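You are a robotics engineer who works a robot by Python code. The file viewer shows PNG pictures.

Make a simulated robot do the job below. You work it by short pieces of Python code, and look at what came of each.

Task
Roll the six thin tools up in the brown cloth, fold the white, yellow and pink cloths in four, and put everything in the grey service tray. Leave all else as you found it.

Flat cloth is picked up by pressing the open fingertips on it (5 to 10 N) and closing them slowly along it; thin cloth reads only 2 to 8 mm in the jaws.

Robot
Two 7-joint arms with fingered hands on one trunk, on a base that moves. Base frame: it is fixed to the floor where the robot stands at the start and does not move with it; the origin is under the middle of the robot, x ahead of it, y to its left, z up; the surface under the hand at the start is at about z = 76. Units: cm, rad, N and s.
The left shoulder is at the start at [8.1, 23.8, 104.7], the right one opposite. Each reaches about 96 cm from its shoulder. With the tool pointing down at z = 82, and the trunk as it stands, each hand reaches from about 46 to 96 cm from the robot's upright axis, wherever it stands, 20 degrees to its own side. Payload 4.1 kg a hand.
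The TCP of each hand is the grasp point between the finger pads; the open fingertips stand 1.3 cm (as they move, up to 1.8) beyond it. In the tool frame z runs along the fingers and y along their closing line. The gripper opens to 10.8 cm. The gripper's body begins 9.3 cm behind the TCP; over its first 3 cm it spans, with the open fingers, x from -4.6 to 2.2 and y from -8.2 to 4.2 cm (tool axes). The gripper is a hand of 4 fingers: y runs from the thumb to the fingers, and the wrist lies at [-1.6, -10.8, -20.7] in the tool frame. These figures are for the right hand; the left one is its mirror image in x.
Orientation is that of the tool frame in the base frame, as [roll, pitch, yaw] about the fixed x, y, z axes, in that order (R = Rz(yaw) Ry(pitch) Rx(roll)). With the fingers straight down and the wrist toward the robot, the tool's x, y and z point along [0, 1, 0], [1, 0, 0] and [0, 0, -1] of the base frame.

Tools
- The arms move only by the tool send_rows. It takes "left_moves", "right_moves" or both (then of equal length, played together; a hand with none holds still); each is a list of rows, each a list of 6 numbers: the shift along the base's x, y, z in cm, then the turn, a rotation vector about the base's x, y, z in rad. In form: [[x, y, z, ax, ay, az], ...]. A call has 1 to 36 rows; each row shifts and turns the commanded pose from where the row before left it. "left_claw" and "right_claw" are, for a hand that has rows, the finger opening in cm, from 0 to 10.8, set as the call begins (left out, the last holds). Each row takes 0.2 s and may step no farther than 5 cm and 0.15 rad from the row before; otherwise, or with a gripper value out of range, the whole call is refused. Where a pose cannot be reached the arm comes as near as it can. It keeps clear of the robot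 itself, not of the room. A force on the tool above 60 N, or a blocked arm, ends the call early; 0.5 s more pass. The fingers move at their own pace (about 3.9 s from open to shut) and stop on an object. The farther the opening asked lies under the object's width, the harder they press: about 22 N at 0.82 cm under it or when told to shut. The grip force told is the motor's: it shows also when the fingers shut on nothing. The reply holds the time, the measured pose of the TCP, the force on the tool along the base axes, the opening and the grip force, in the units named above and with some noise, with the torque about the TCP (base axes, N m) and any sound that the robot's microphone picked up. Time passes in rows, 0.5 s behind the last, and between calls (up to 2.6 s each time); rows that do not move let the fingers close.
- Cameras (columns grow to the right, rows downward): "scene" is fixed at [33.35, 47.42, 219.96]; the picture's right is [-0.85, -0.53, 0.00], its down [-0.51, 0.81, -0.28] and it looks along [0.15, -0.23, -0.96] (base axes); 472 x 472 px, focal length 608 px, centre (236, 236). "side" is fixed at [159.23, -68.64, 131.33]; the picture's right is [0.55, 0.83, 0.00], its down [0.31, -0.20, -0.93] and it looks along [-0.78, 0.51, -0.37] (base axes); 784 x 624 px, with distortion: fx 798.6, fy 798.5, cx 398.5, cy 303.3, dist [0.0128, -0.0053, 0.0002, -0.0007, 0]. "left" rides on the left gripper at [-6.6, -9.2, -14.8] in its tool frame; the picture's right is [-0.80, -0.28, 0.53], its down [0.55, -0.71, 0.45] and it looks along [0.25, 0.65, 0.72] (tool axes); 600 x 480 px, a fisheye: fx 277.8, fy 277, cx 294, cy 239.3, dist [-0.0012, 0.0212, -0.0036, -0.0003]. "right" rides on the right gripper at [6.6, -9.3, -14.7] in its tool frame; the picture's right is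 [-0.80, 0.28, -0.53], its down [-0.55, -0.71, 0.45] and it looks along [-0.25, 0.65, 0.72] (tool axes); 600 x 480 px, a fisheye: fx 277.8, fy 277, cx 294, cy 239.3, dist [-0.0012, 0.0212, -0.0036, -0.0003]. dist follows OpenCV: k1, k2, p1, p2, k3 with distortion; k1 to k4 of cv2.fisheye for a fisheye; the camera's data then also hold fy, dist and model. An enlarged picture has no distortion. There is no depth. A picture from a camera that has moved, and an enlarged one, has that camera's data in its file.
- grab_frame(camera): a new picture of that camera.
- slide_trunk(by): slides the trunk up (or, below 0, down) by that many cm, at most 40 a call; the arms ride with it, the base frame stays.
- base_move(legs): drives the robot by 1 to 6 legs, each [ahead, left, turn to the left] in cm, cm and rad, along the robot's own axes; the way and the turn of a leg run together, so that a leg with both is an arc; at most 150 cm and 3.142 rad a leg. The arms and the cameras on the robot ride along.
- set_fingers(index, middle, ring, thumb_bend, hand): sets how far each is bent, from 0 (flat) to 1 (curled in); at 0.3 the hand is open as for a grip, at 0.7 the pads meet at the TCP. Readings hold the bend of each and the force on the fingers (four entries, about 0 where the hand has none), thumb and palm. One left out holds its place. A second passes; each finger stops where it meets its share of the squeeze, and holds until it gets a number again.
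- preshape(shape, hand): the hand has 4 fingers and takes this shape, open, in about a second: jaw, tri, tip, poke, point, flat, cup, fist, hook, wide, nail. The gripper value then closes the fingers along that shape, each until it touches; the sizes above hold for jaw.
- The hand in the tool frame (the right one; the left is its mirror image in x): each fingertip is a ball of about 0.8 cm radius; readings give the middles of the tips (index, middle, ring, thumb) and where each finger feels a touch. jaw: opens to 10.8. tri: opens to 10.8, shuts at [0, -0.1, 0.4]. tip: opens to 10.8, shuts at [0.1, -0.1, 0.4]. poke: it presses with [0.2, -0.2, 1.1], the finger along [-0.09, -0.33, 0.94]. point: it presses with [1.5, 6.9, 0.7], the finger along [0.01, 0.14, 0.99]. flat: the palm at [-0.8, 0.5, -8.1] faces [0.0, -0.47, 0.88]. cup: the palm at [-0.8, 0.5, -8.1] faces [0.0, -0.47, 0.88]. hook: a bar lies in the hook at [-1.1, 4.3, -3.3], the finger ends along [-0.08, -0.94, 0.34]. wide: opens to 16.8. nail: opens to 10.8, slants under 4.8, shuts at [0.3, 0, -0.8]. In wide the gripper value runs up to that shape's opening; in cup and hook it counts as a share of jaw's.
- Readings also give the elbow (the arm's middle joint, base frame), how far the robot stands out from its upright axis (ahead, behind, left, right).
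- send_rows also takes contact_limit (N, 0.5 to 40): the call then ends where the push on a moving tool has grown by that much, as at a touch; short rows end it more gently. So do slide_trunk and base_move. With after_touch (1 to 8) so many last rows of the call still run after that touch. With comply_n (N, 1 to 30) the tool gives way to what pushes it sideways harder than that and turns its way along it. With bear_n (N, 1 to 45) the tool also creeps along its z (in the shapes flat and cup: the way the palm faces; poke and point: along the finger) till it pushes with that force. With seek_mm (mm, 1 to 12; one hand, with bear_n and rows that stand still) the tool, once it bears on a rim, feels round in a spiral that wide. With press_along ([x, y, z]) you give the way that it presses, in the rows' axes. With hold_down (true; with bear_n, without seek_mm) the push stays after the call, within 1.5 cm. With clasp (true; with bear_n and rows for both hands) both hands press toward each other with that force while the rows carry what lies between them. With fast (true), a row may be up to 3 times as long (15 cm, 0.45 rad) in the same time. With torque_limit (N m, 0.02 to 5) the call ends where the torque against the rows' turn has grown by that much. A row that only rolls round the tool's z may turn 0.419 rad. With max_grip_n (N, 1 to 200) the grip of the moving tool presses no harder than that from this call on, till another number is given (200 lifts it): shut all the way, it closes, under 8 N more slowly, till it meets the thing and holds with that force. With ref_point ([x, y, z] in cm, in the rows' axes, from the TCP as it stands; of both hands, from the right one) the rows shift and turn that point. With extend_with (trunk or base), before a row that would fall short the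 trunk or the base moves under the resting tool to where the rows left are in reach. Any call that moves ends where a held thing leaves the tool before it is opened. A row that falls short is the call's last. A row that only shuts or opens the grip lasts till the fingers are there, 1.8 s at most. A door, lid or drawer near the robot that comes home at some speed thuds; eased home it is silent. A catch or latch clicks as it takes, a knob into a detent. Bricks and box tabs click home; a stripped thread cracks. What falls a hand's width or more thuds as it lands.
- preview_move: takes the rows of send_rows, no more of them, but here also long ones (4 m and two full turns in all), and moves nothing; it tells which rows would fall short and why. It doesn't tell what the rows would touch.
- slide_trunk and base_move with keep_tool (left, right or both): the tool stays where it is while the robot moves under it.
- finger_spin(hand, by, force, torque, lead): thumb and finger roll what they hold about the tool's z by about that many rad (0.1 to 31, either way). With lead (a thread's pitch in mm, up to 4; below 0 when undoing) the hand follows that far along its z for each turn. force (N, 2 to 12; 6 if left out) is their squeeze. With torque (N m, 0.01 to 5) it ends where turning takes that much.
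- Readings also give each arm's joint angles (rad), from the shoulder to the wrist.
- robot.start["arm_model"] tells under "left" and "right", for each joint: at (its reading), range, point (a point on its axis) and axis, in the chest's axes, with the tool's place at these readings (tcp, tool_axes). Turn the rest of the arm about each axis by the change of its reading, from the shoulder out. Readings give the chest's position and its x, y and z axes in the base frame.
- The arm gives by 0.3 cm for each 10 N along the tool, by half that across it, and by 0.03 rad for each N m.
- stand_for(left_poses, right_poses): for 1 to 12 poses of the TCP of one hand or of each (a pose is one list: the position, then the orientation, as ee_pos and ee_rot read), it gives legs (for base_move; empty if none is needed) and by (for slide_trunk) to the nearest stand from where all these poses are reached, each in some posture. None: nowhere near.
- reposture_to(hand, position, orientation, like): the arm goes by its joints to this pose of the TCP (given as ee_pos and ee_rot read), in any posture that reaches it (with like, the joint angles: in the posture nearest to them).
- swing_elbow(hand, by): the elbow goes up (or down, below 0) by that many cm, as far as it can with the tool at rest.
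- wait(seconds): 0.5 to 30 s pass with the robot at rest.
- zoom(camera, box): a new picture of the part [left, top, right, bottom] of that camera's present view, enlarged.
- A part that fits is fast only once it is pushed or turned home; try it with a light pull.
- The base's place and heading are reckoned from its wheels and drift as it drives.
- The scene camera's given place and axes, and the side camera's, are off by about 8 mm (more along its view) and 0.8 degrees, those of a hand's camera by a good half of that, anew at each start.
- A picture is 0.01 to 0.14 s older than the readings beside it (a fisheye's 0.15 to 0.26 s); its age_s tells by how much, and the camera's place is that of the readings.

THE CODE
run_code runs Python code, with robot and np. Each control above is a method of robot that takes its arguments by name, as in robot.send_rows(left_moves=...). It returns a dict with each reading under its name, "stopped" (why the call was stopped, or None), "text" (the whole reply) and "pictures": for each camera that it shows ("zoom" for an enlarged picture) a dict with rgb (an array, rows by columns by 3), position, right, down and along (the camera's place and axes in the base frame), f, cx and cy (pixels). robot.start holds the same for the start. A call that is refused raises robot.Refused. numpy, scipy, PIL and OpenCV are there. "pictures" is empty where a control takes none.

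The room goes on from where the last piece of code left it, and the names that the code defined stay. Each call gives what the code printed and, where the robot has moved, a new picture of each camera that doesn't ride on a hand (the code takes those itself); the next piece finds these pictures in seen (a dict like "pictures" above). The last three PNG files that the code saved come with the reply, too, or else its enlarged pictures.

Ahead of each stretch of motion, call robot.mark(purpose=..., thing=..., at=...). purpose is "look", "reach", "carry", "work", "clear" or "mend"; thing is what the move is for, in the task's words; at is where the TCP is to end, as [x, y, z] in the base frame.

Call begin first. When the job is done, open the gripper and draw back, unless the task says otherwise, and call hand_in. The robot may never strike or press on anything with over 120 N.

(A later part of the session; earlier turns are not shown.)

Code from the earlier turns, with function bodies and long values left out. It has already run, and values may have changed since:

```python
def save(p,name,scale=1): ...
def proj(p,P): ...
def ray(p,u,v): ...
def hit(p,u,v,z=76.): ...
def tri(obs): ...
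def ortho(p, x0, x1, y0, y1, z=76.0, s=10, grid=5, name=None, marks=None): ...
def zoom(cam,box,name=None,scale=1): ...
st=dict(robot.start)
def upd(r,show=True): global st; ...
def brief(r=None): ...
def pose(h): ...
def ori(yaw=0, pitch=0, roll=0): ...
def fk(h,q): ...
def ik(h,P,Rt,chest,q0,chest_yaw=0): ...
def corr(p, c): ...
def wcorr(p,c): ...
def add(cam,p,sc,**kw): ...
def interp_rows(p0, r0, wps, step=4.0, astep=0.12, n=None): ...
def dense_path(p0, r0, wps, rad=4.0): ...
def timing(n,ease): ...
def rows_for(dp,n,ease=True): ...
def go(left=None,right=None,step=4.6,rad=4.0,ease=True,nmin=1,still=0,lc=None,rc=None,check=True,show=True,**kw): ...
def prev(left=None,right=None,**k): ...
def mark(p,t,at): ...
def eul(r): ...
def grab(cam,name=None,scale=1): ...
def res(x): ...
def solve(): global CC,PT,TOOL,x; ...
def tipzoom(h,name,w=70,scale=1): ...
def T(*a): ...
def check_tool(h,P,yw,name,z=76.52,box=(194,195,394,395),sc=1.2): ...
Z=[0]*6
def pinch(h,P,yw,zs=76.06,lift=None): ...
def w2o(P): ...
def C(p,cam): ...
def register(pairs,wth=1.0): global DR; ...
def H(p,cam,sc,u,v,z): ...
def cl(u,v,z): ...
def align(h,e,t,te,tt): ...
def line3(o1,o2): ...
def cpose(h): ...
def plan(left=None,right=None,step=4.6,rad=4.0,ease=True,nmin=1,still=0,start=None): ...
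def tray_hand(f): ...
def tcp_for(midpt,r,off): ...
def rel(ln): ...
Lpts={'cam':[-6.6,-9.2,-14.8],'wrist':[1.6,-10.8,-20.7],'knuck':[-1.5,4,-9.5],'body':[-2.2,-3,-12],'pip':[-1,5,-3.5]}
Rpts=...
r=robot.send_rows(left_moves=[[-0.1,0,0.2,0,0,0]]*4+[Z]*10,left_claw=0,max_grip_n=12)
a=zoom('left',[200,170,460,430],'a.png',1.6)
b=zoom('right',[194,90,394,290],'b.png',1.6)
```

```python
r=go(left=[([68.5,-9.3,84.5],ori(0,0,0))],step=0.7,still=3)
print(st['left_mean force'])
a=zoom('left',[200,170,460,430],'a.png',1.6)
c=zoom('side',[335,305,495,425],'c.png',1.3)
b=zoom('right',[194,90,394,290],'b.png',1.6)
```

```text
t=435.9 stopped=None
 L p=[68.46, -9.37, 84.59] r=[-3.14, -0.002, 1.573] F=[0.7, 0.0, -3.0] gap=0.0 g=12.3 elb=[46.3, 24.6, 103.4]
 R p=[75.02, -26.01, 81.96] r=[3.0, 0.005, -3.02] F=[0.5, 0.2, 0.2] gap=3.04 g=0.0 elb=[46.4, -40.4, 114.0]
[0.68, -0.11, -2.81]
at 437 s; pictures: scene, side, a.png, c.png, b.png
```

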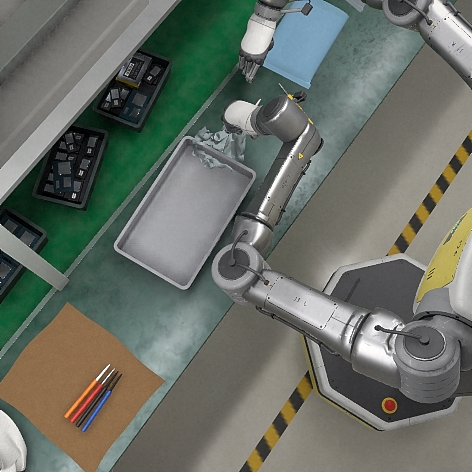

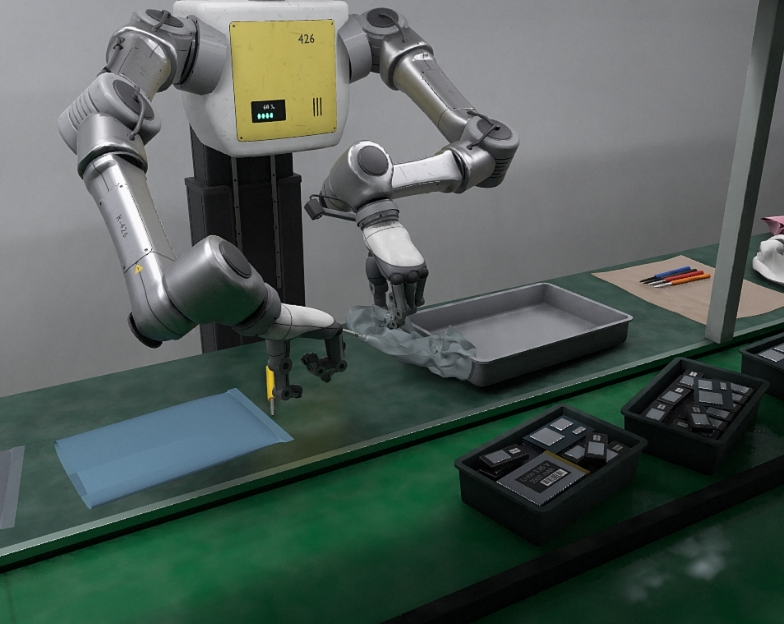

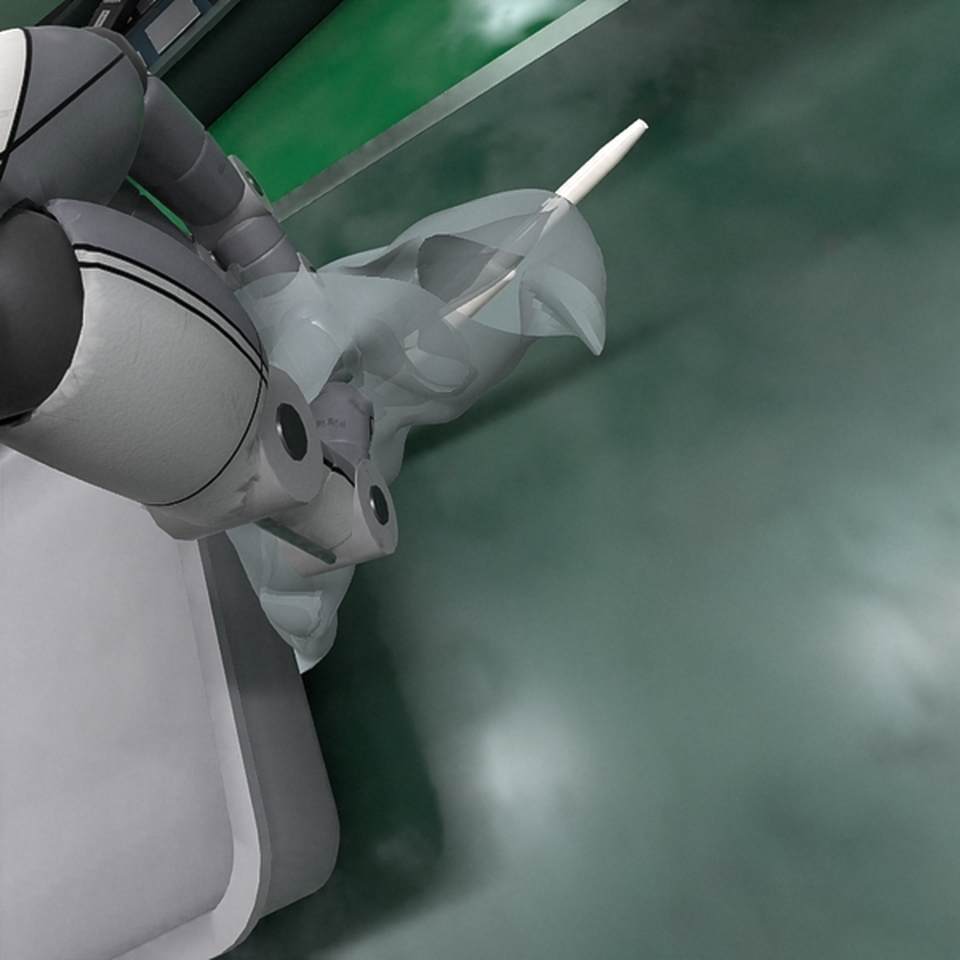

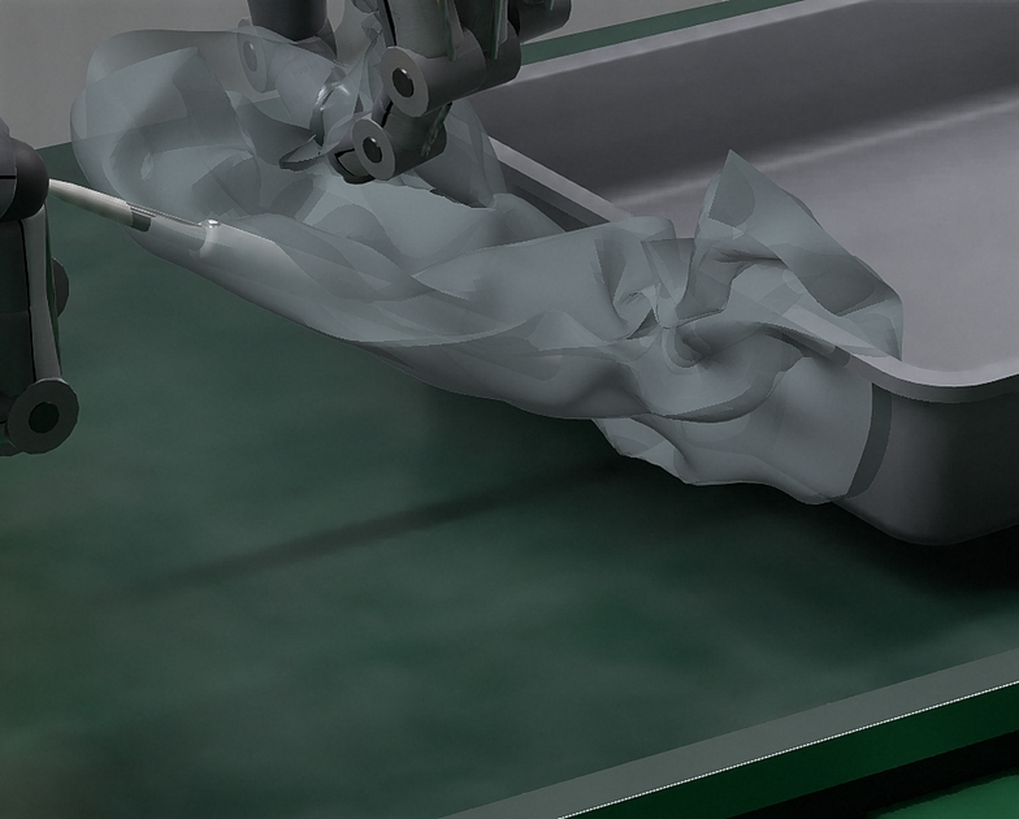

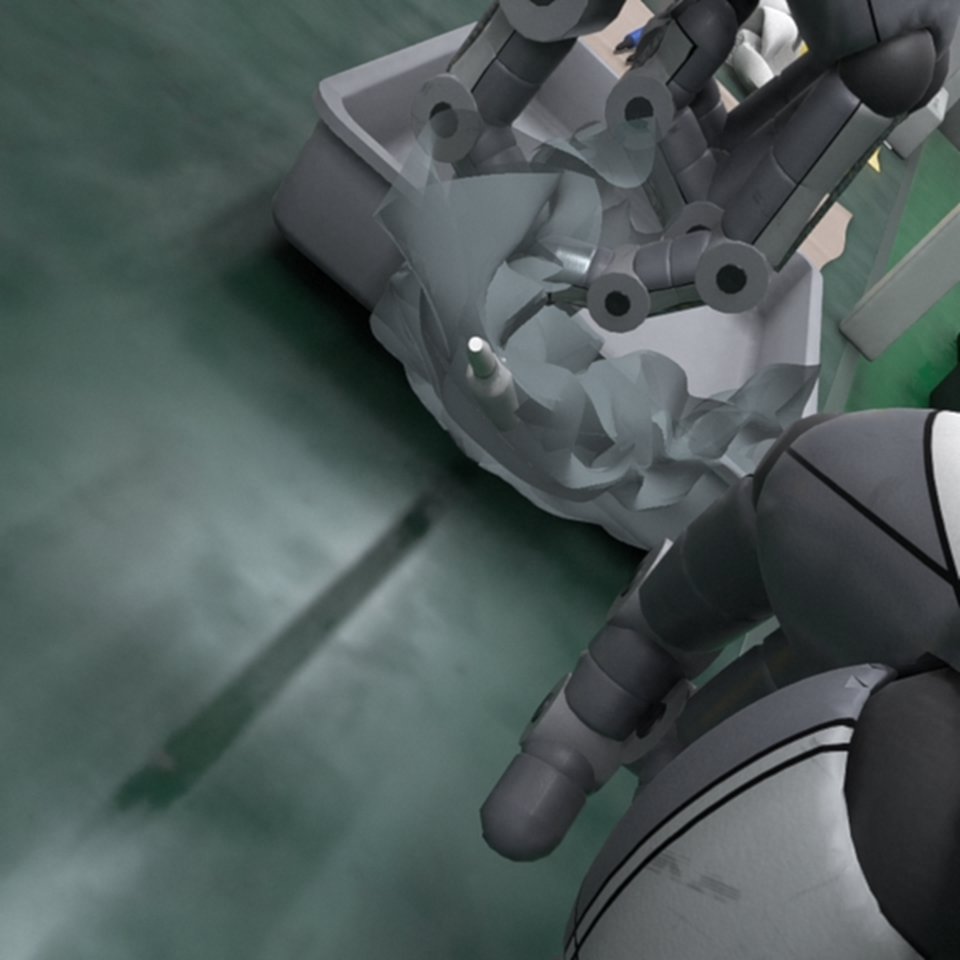

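```python
ti=T(('left',a,1.6,643,123),('right',b,1.6,475,344)); print('tip',ti)
print('edge',T(('left',a,1.6,563,197),('side',c,1.3,132,215)))
print('shoulder',T(('right',b,1.6,490,380),('side',c,1.3,210,238)))
r=robot.wait(seconds=8); upd(r)
a=zoom('left',[200,170,460,430],'a.png',1.6)
c=zoom('side',[325,290,485,410],'c.png',1.3)
sc=zoom('scene',[185,95,275,185],'d.png',2)
```

```text
tip (array([ 68.91, -18.26,  86.32]), array([0.01, 0.01]))
edge (array([ 69.31, -16.08,  85.12]), array([0.15, 0.15]))
shoulder (array([ 69.42, -14.  ,  84.06]), array([0.09, 0.09]))
t=447.4 stopped=None
 L p=[68.45, -9.38, 84.61] r=[-3.14, -0.002, 1.573] F=[0.7, -0.6, -2.2] gap=0.0 g=11.8 elb=[46.3, 24.6, 103.4]
 R p=[75.01, -26.01, 81.97] r=[3.0, 0.005, -3.02] F=[0.5, 0.2, 0.1] gap=3.04 g=0.0 elb=[46.4, -40.4, 114.0]
at 449 s; pictures: scene, side, a.png, c.png, d.png
```

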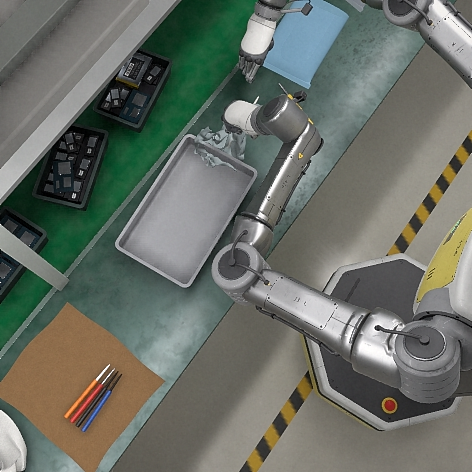

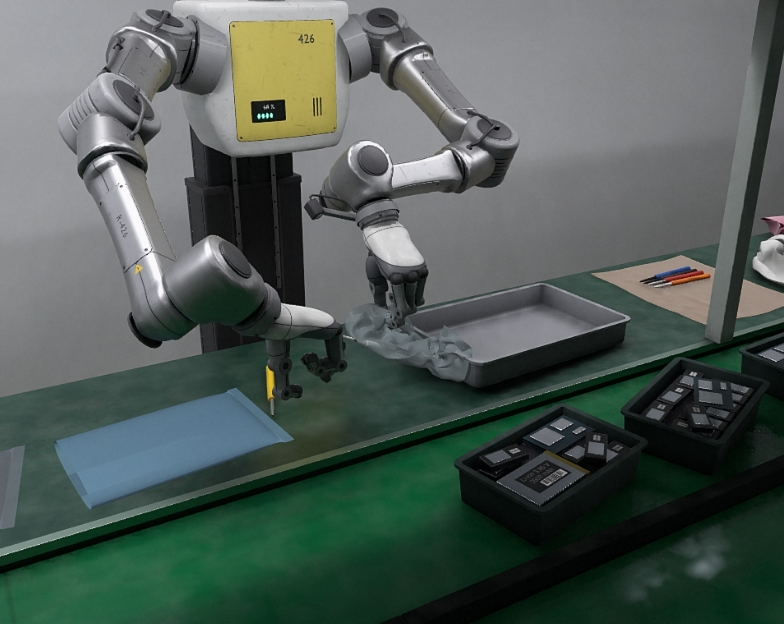

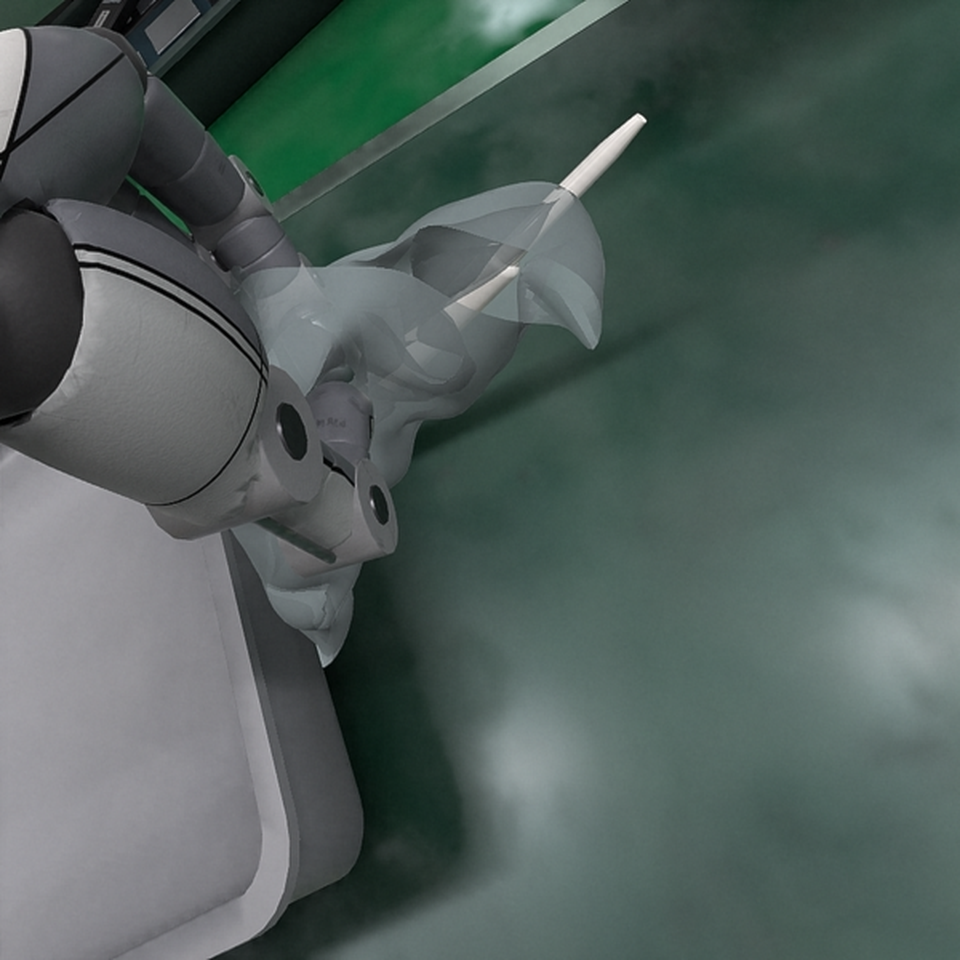

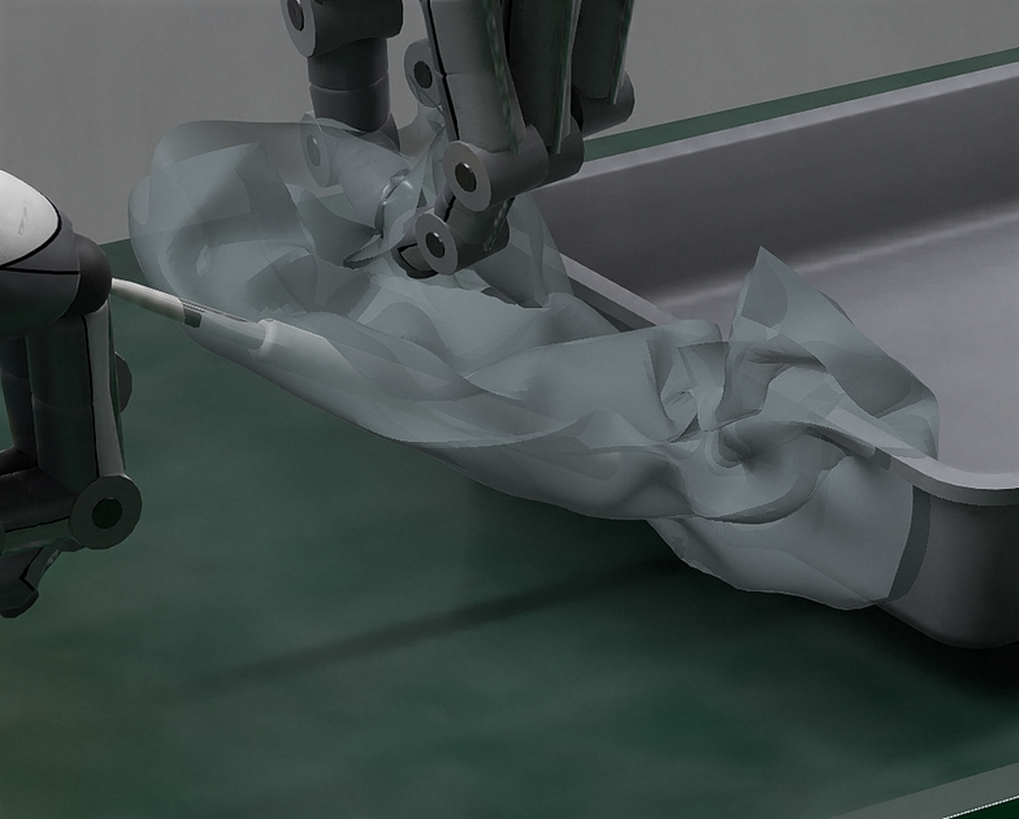

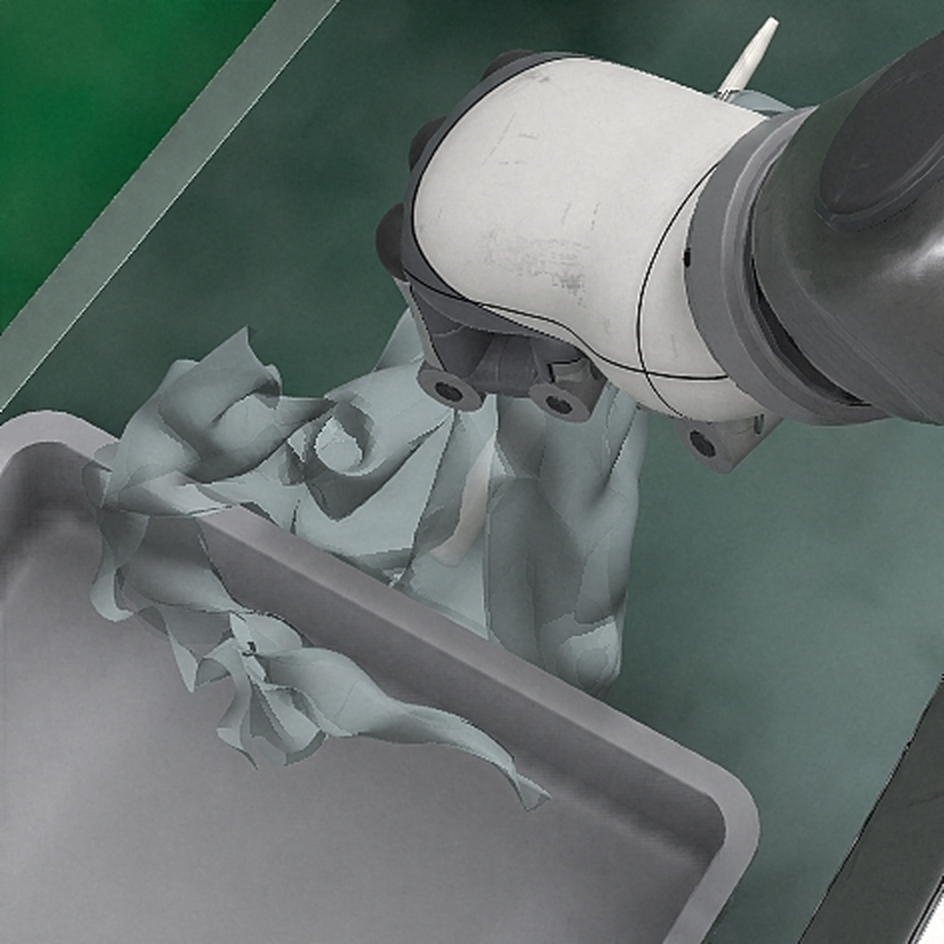

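```python
ti=T(('left',a,1.6,641,117),('scene',sc,2,773,20)); print('tip',ti)
print('rim',H(sc,'scene',2,330,548,80.6).round(2),H(sc,'scene',2,520,655,80.6).round(2),H(sc,'scene',2,330,575,80.6).round(2))
for z in (78.5,79,79.5): print(H(sc,'scene',2,447,562,z).round(2))
Lw=[([68.5,-8.3,84.8],ori(0,0,-12))]
Rw=[([72,-25,86],ori(55,-4,18)),([69,-19.8,89.3],ori(-5,0,36))]
def clear(PL,RL,PR,RR):
    dm=sorted((round(float(np.linalg.norm(PL+RL.apply(u)-(PR+RR.apply(v)))),1),k,l) for k,u in Lpts.items() for l,v in Rpts.items()); return dm[:3]
for P_,R_ in Rw+[([69,-16.5,86],ori(-5,0,36)),([69,-17.3,81.5],ori(-5,0,25))]:
    print(clear(np.array(Lw[0][0]),Lw[0][1],np.array(P_),R_))
prev(left=Lw,right=Rw+[([69,-16.5,86],ori(-5,0,36)),([69,-17.3,81.5],ori(-5,0,25))])
```

```text
tip (array([ 69.7 , -18.5 ,  85.51]), array([0.06, 0.06]))
rim [72.29 -3.37 80.6 ] [67.   -3.55 80.6 ] [71.9  -2.79 80.6 ]
[70.32 -5.39 78.5 ]
[70.19 -5.2  79.  ]
[70.06 -5.02 79.5 ]
[(12.8, 'pip', 'pip'), (14.3, 'knuck', 'pip'), (15.6, 'knuck', 'knuck')]
[(11.5, 'cam', 'cam'), (13.6, 'pip', 'pip'), (13.9, 'knuck', 'pip')]
[(7.4, 'cam', 'cam'), (9.7, 'pip', 'pip'), (11.6, 'knuck', 'pip')]
[(5.9, 'cam', 'cam'), (10.3, 'pip', 'pip'), (10.5, 'body', 'cam')]
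every row is in reach
left fingertips at the last pose, as now bent (base frame): [[68.9, -8.4, 85.5], [68.1, -6.1, 90.7], [67.9, -4.1, 91.0], [67.3, -8.3, 85.7]]
right fingertips at the last pose, as now bent (base frame): [[71.3, -17.7, 82.2], [68.3, -20.3, 85.7], [67.8, -22.2, 85.8], [66.5, -17.4, 82.3]]
at 451 s; pictures: scene, side
```

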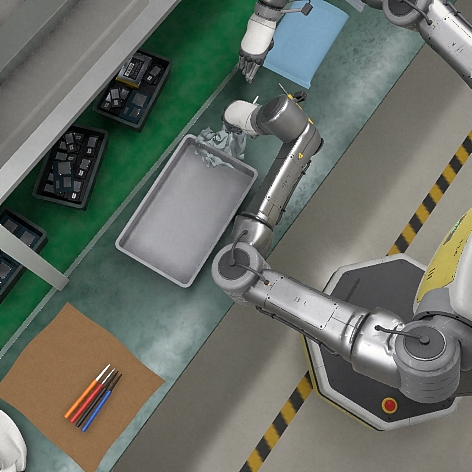

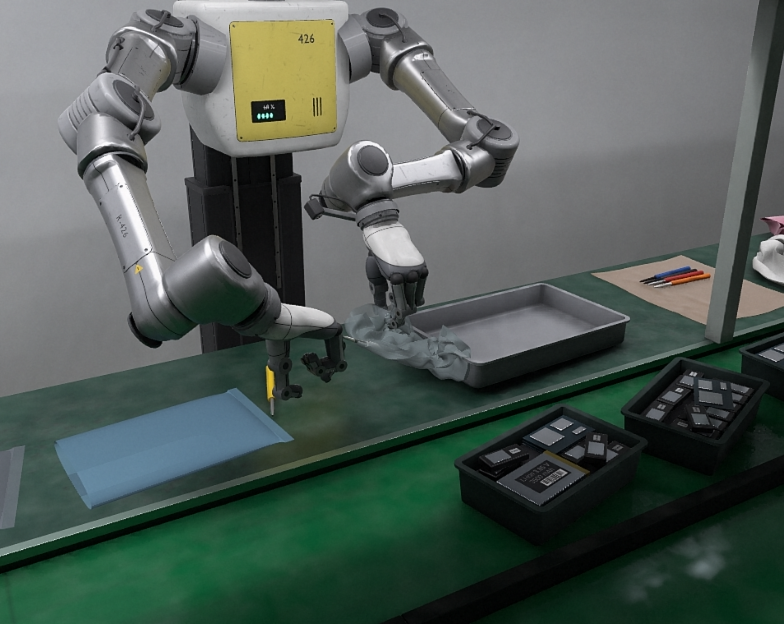

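```python
mark('mend','silver tool',[69.5,-17,86])
Rw=[([73,-26,85.5],ori(55,-4,20)),([69.7,-20.6,88.3],ori(3,0,45))]
print(clear(np.array(Lw[0][0]),Lw[0][1],np.array([69.7,-16.3,85.5]),ori(3,0,45)),clear(np.array(Lw[0][0]),Lw[0][1],np.array([69.7,-17,81.5]),ori(3,0,45)))
r=go(left=Lw,right=Rw,step=2.5,rad=3,rc=2.4,still=2)
print(st['left_mean force'],st['right_fingertips'])
a=zoom('left',[270,140,490,360],'a.png',1.6)
c=zoom('side',[325,290,485,410],'c.png',1.3)
b=zoom('right',[170,170,390,390],'b.png',1.6)
```

```text
[(9.3, 'pip', 'pip'), (10.9, 'cam', 'cam'), (11.8, 'knuck', 'pip')] [(10.7, 'pip', 'pip'), (12.3, 'cam', 'cam'), (13.9, 'pip', 'knuck')]
t=456.8 stopped=None
 L p=[68.45, -8.33, 84.79] r=[3.134, 0.206, 1.573] F=[-0.5, -0.9, 1.6] gap=0.0 g=12.2 elb=[44.6, 29.1, 100.9]
 R p=[69.7, -20.44, 88.27] r=[3.142, -0.785, 1.625] F=[1.0, -2.2, -1.8] gap=2.41 g=0.1 elb=[34.2, -54.7, 116.2]
[-0.57, -1.08, 1.88] [[0.2, 1.98, -0.79], [-0.98, -0.36, -5.09], [-2.71, -0.67, -6.07], [0.01, -2.06, -0.81]]
at 458 s; pictures: scene, side, a.png, c.png, b.png
```

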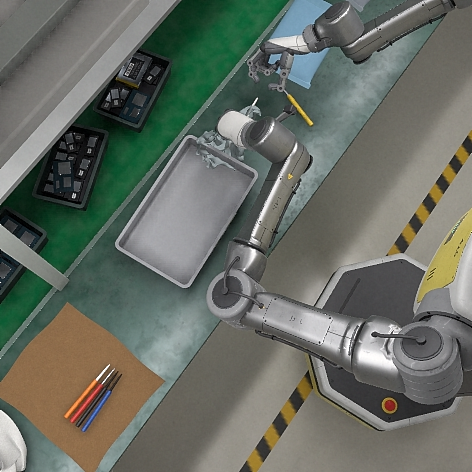

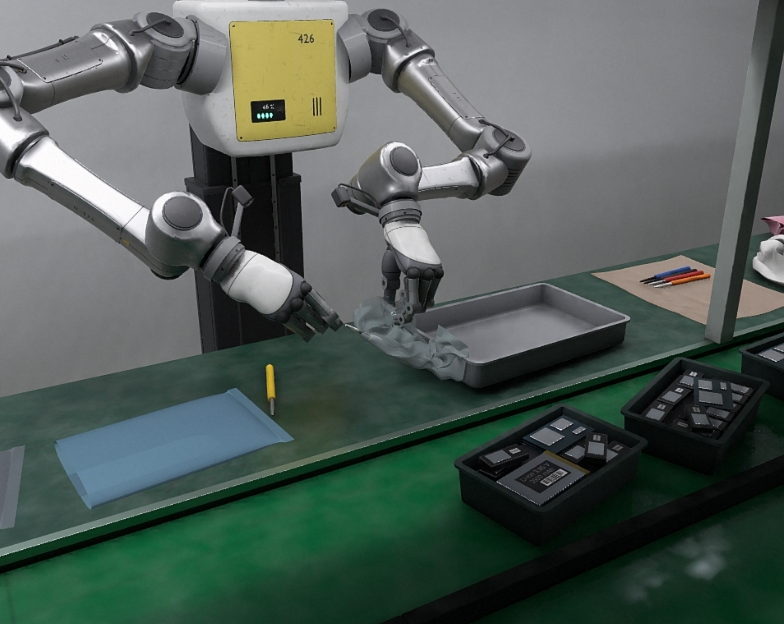

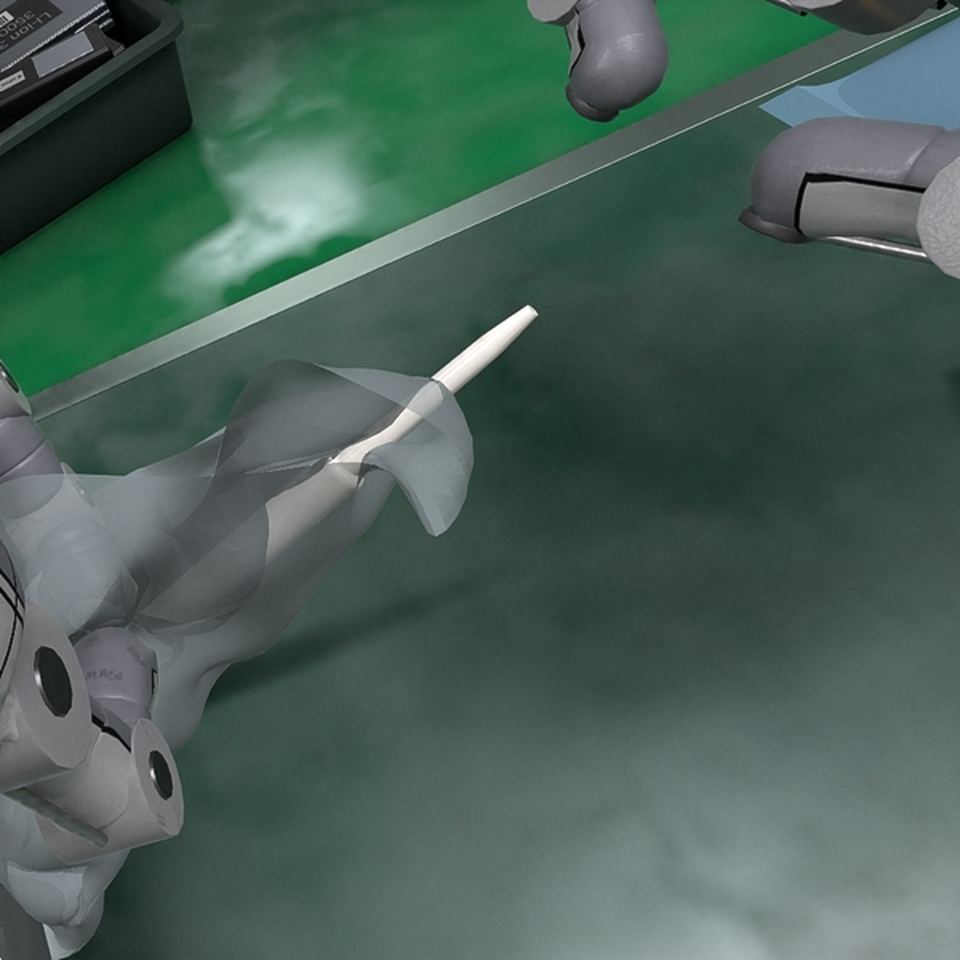

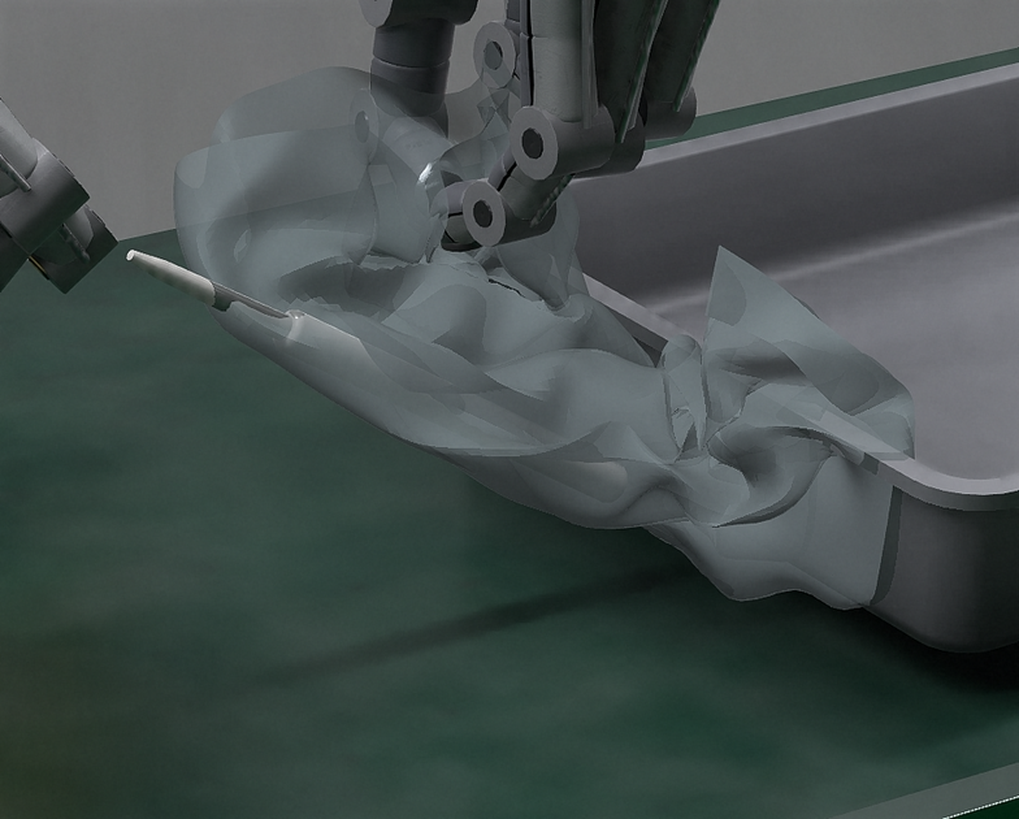

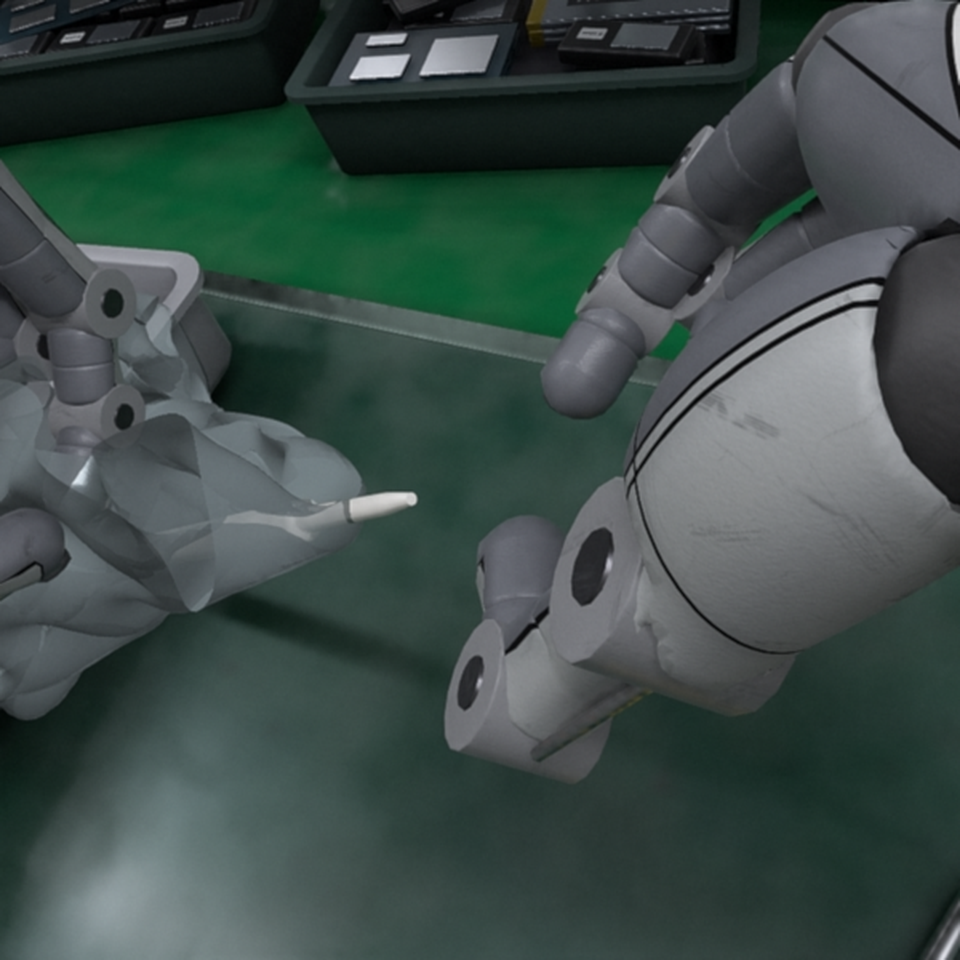

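```python
ti=T(('left',a,1.6,532,311),('right',b,1.6,411,498),('side',c,1.3,131,257)); print('tip',ti)
ed=T(('left',a,1.6,442,385),('right',b,1.6,350,511),('side',c,1.3,213,293)); print('edge',ed)
d=ed[0]-ti[0]; d/=np.linalg.norm(d); print(d)
Rt=ori(3,0,45)
Pt=ti[0]+d*0.75-Rt.apply([0.18,0,-0.8]); print(Pt)
r=go(right=[(Pt+Rt.apply([0,0,-1.5]),Rt),(Pt,Rt)],step=1.0,rad=0.8,still=1)
r=robot.send_rows(right_moves=[Z]*7,right_claw=0,max_grip_n=14); upd(r)
print(st['right_finger forces'],r.get('right_touch'),st['right_fingertips'],st['right_mean force'])
a=zoom('left',[270,140,490,360],'a.png',1.6)
c=zoom('side',[325,290,485,410],'c.png',1.3)
b=zoom('right',[230,230,360,360],'b.png',1.6)
```

```text
tip (array([ 69.44, -17.64,  86.95]), array([0.19, 0.16, 0.09]))
edge (array([ 69.59, -15.81,  85.76]), array([0.3 , 0.19, 0.2 ]))
[ 0.06855464  0.83636663 -0.54386682]
[ 69.46847157 -16.57491964  85.84913524]
t=462.4 stopped=None
 L p=[68.45, -8.33, 84.79] r=[3.134, 0.206, 1.573] F=[-0.5, -0.7, 1.8] gap=0.0 g=12.5 elb=[44.6, 29.0, 100.9]
 R p=[69.45, -16.66, 85.84] r=[3.142, -0.785, 1.625] F=[1.5, -1.3, -0.4] gap=2.41 g=0.0 elb=[35.2, -53.3, 112.6]
t=465.5 stopped=None
 L p=[68.45, -8.33, 84.8] r=[3.134, 0.206, 1.573] F=[-0.5, -0.9, 1.8] gap=0.0 g=11.9 elb=[44.6, 29.0, 100.9]
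 R p=[69.45, -16.67, 85.85] r=[3.142, -0.785, 1.625] F=[1.6, -1.4, -0.4] gap=0.0 g=7.8 elb=[35.2, -53.3, 112.6]
[5.7, 0.0, 0.0, 0.0, 5.5, 0.0] [[0.1, 0.34, -0.51], None, None, [0.01, -0.1, -0.46]] [[0.24, 0.82, -0.73], [-0.87, -0.22, -6.27], [-2.69, -0.36, -7.09], [0.16, -0.61, -0.95]] [1.58, -1.44, -0.44]
at 467 s; pictures: scene, side, a.png, c.png, b.png
```

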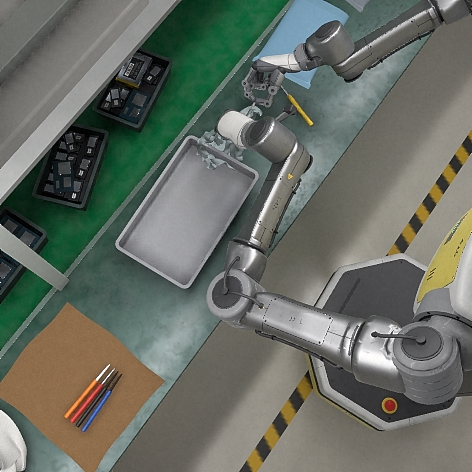

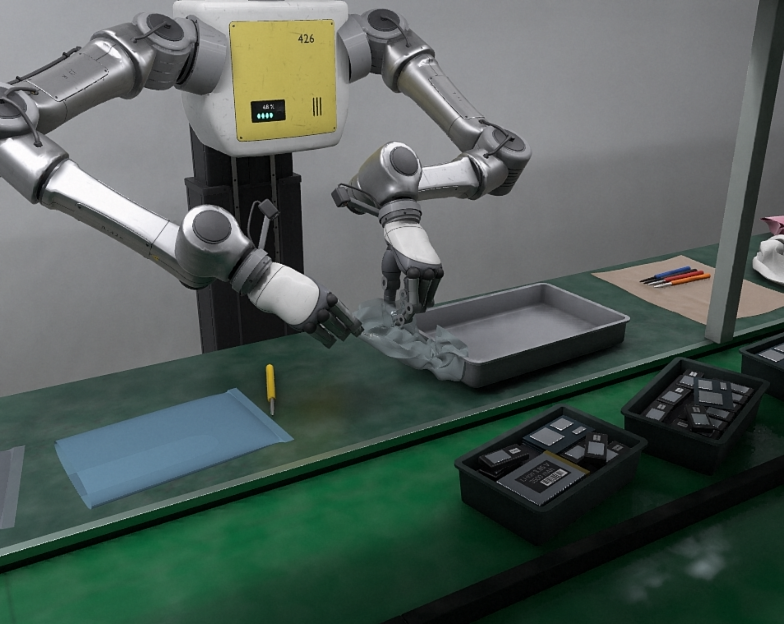

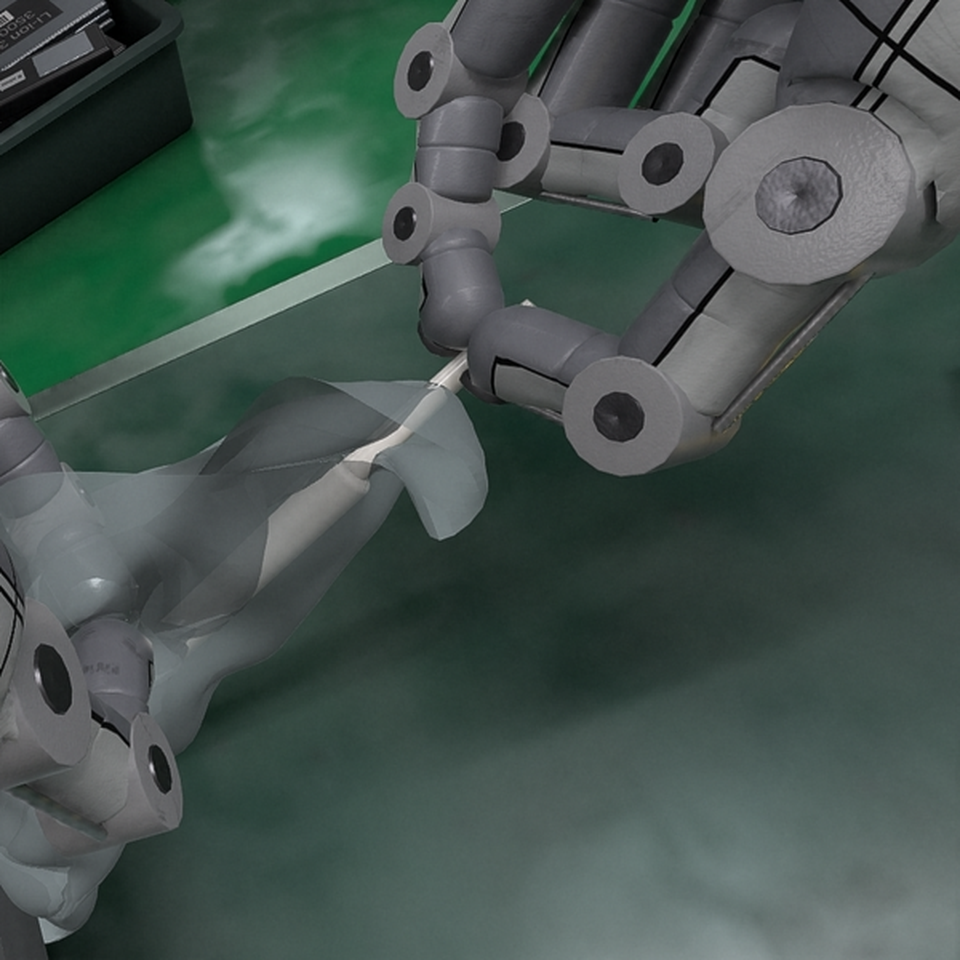

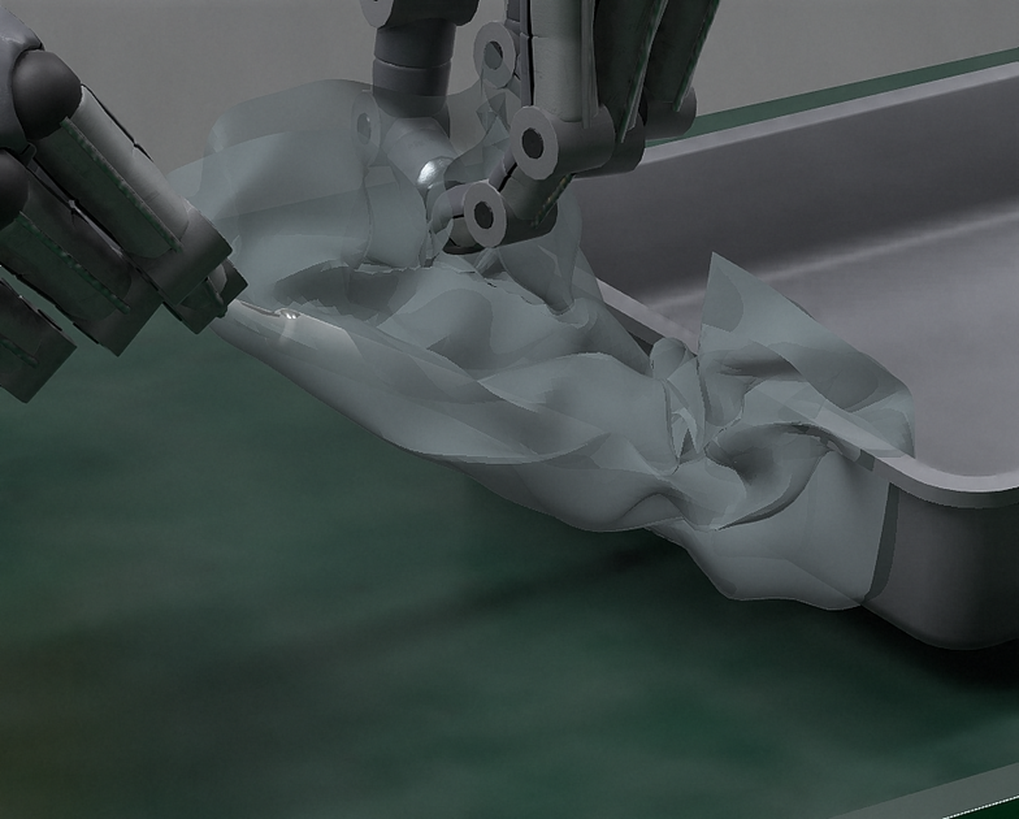

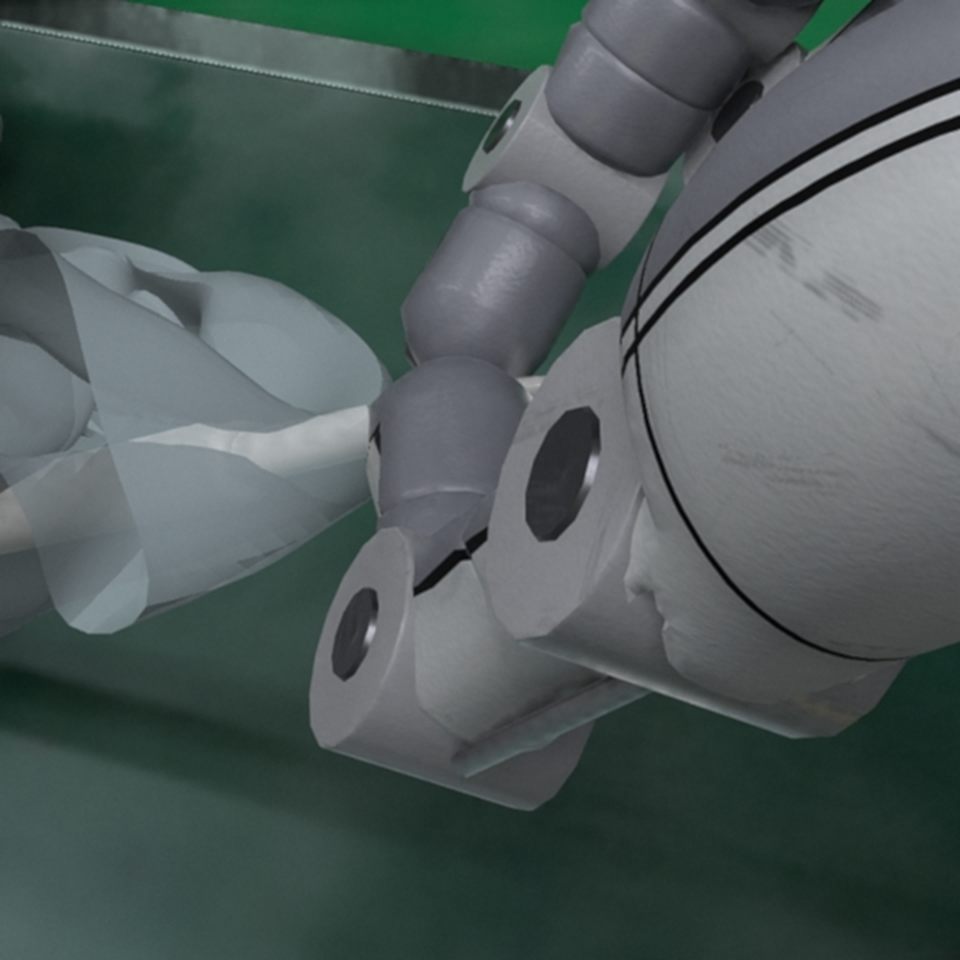

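```python
r=go(right=[([69.45,-17.5,83.5],ori(3,0,53)),([69.45,-17.4,80.6],ori(3,0,62))],step=0.6,rad=1.5,still=2)
print(st['right_finger forces'],r.get('right_touch'),st['right_mean force'],st['left_mean force'])
a=zoom('left',[240,170,460,390],'a.png',1.6)
c=zoom('side',[325,290,485,410],'c.png',1.3)
sc=zoom('scene',[185,95,275,185],'d.png',2)
```

```text
t=472.4 stopped=None
 L p=[68.45, -8.34, 84.75] r=[3.134, 0.206, 1.573] F=[-0.3, -1.3, 0.2] gap=0.0 g=11.9 elb=[44.6, 29.0, 100.9]
 R p=[69.43, -17.41, 80.61] r=[-3.134, -1.078, 1.615] F=[1.3, -1.4, -0.8] gap=0.0 g=6.6 elb=[32.3, -51.8, 103.7]
[4.8, 0.0, 0.0, 0.0, 5.1, 0.1] [[0.14, 0.31, -0.29], None, None, [0.01, -0.12, -0.3]] [1.27, -1.2, -0.7] [-0.42, -1.37, 0.03]
at 474 s; pictures: scene, side, a.png, c.png, d.png
```

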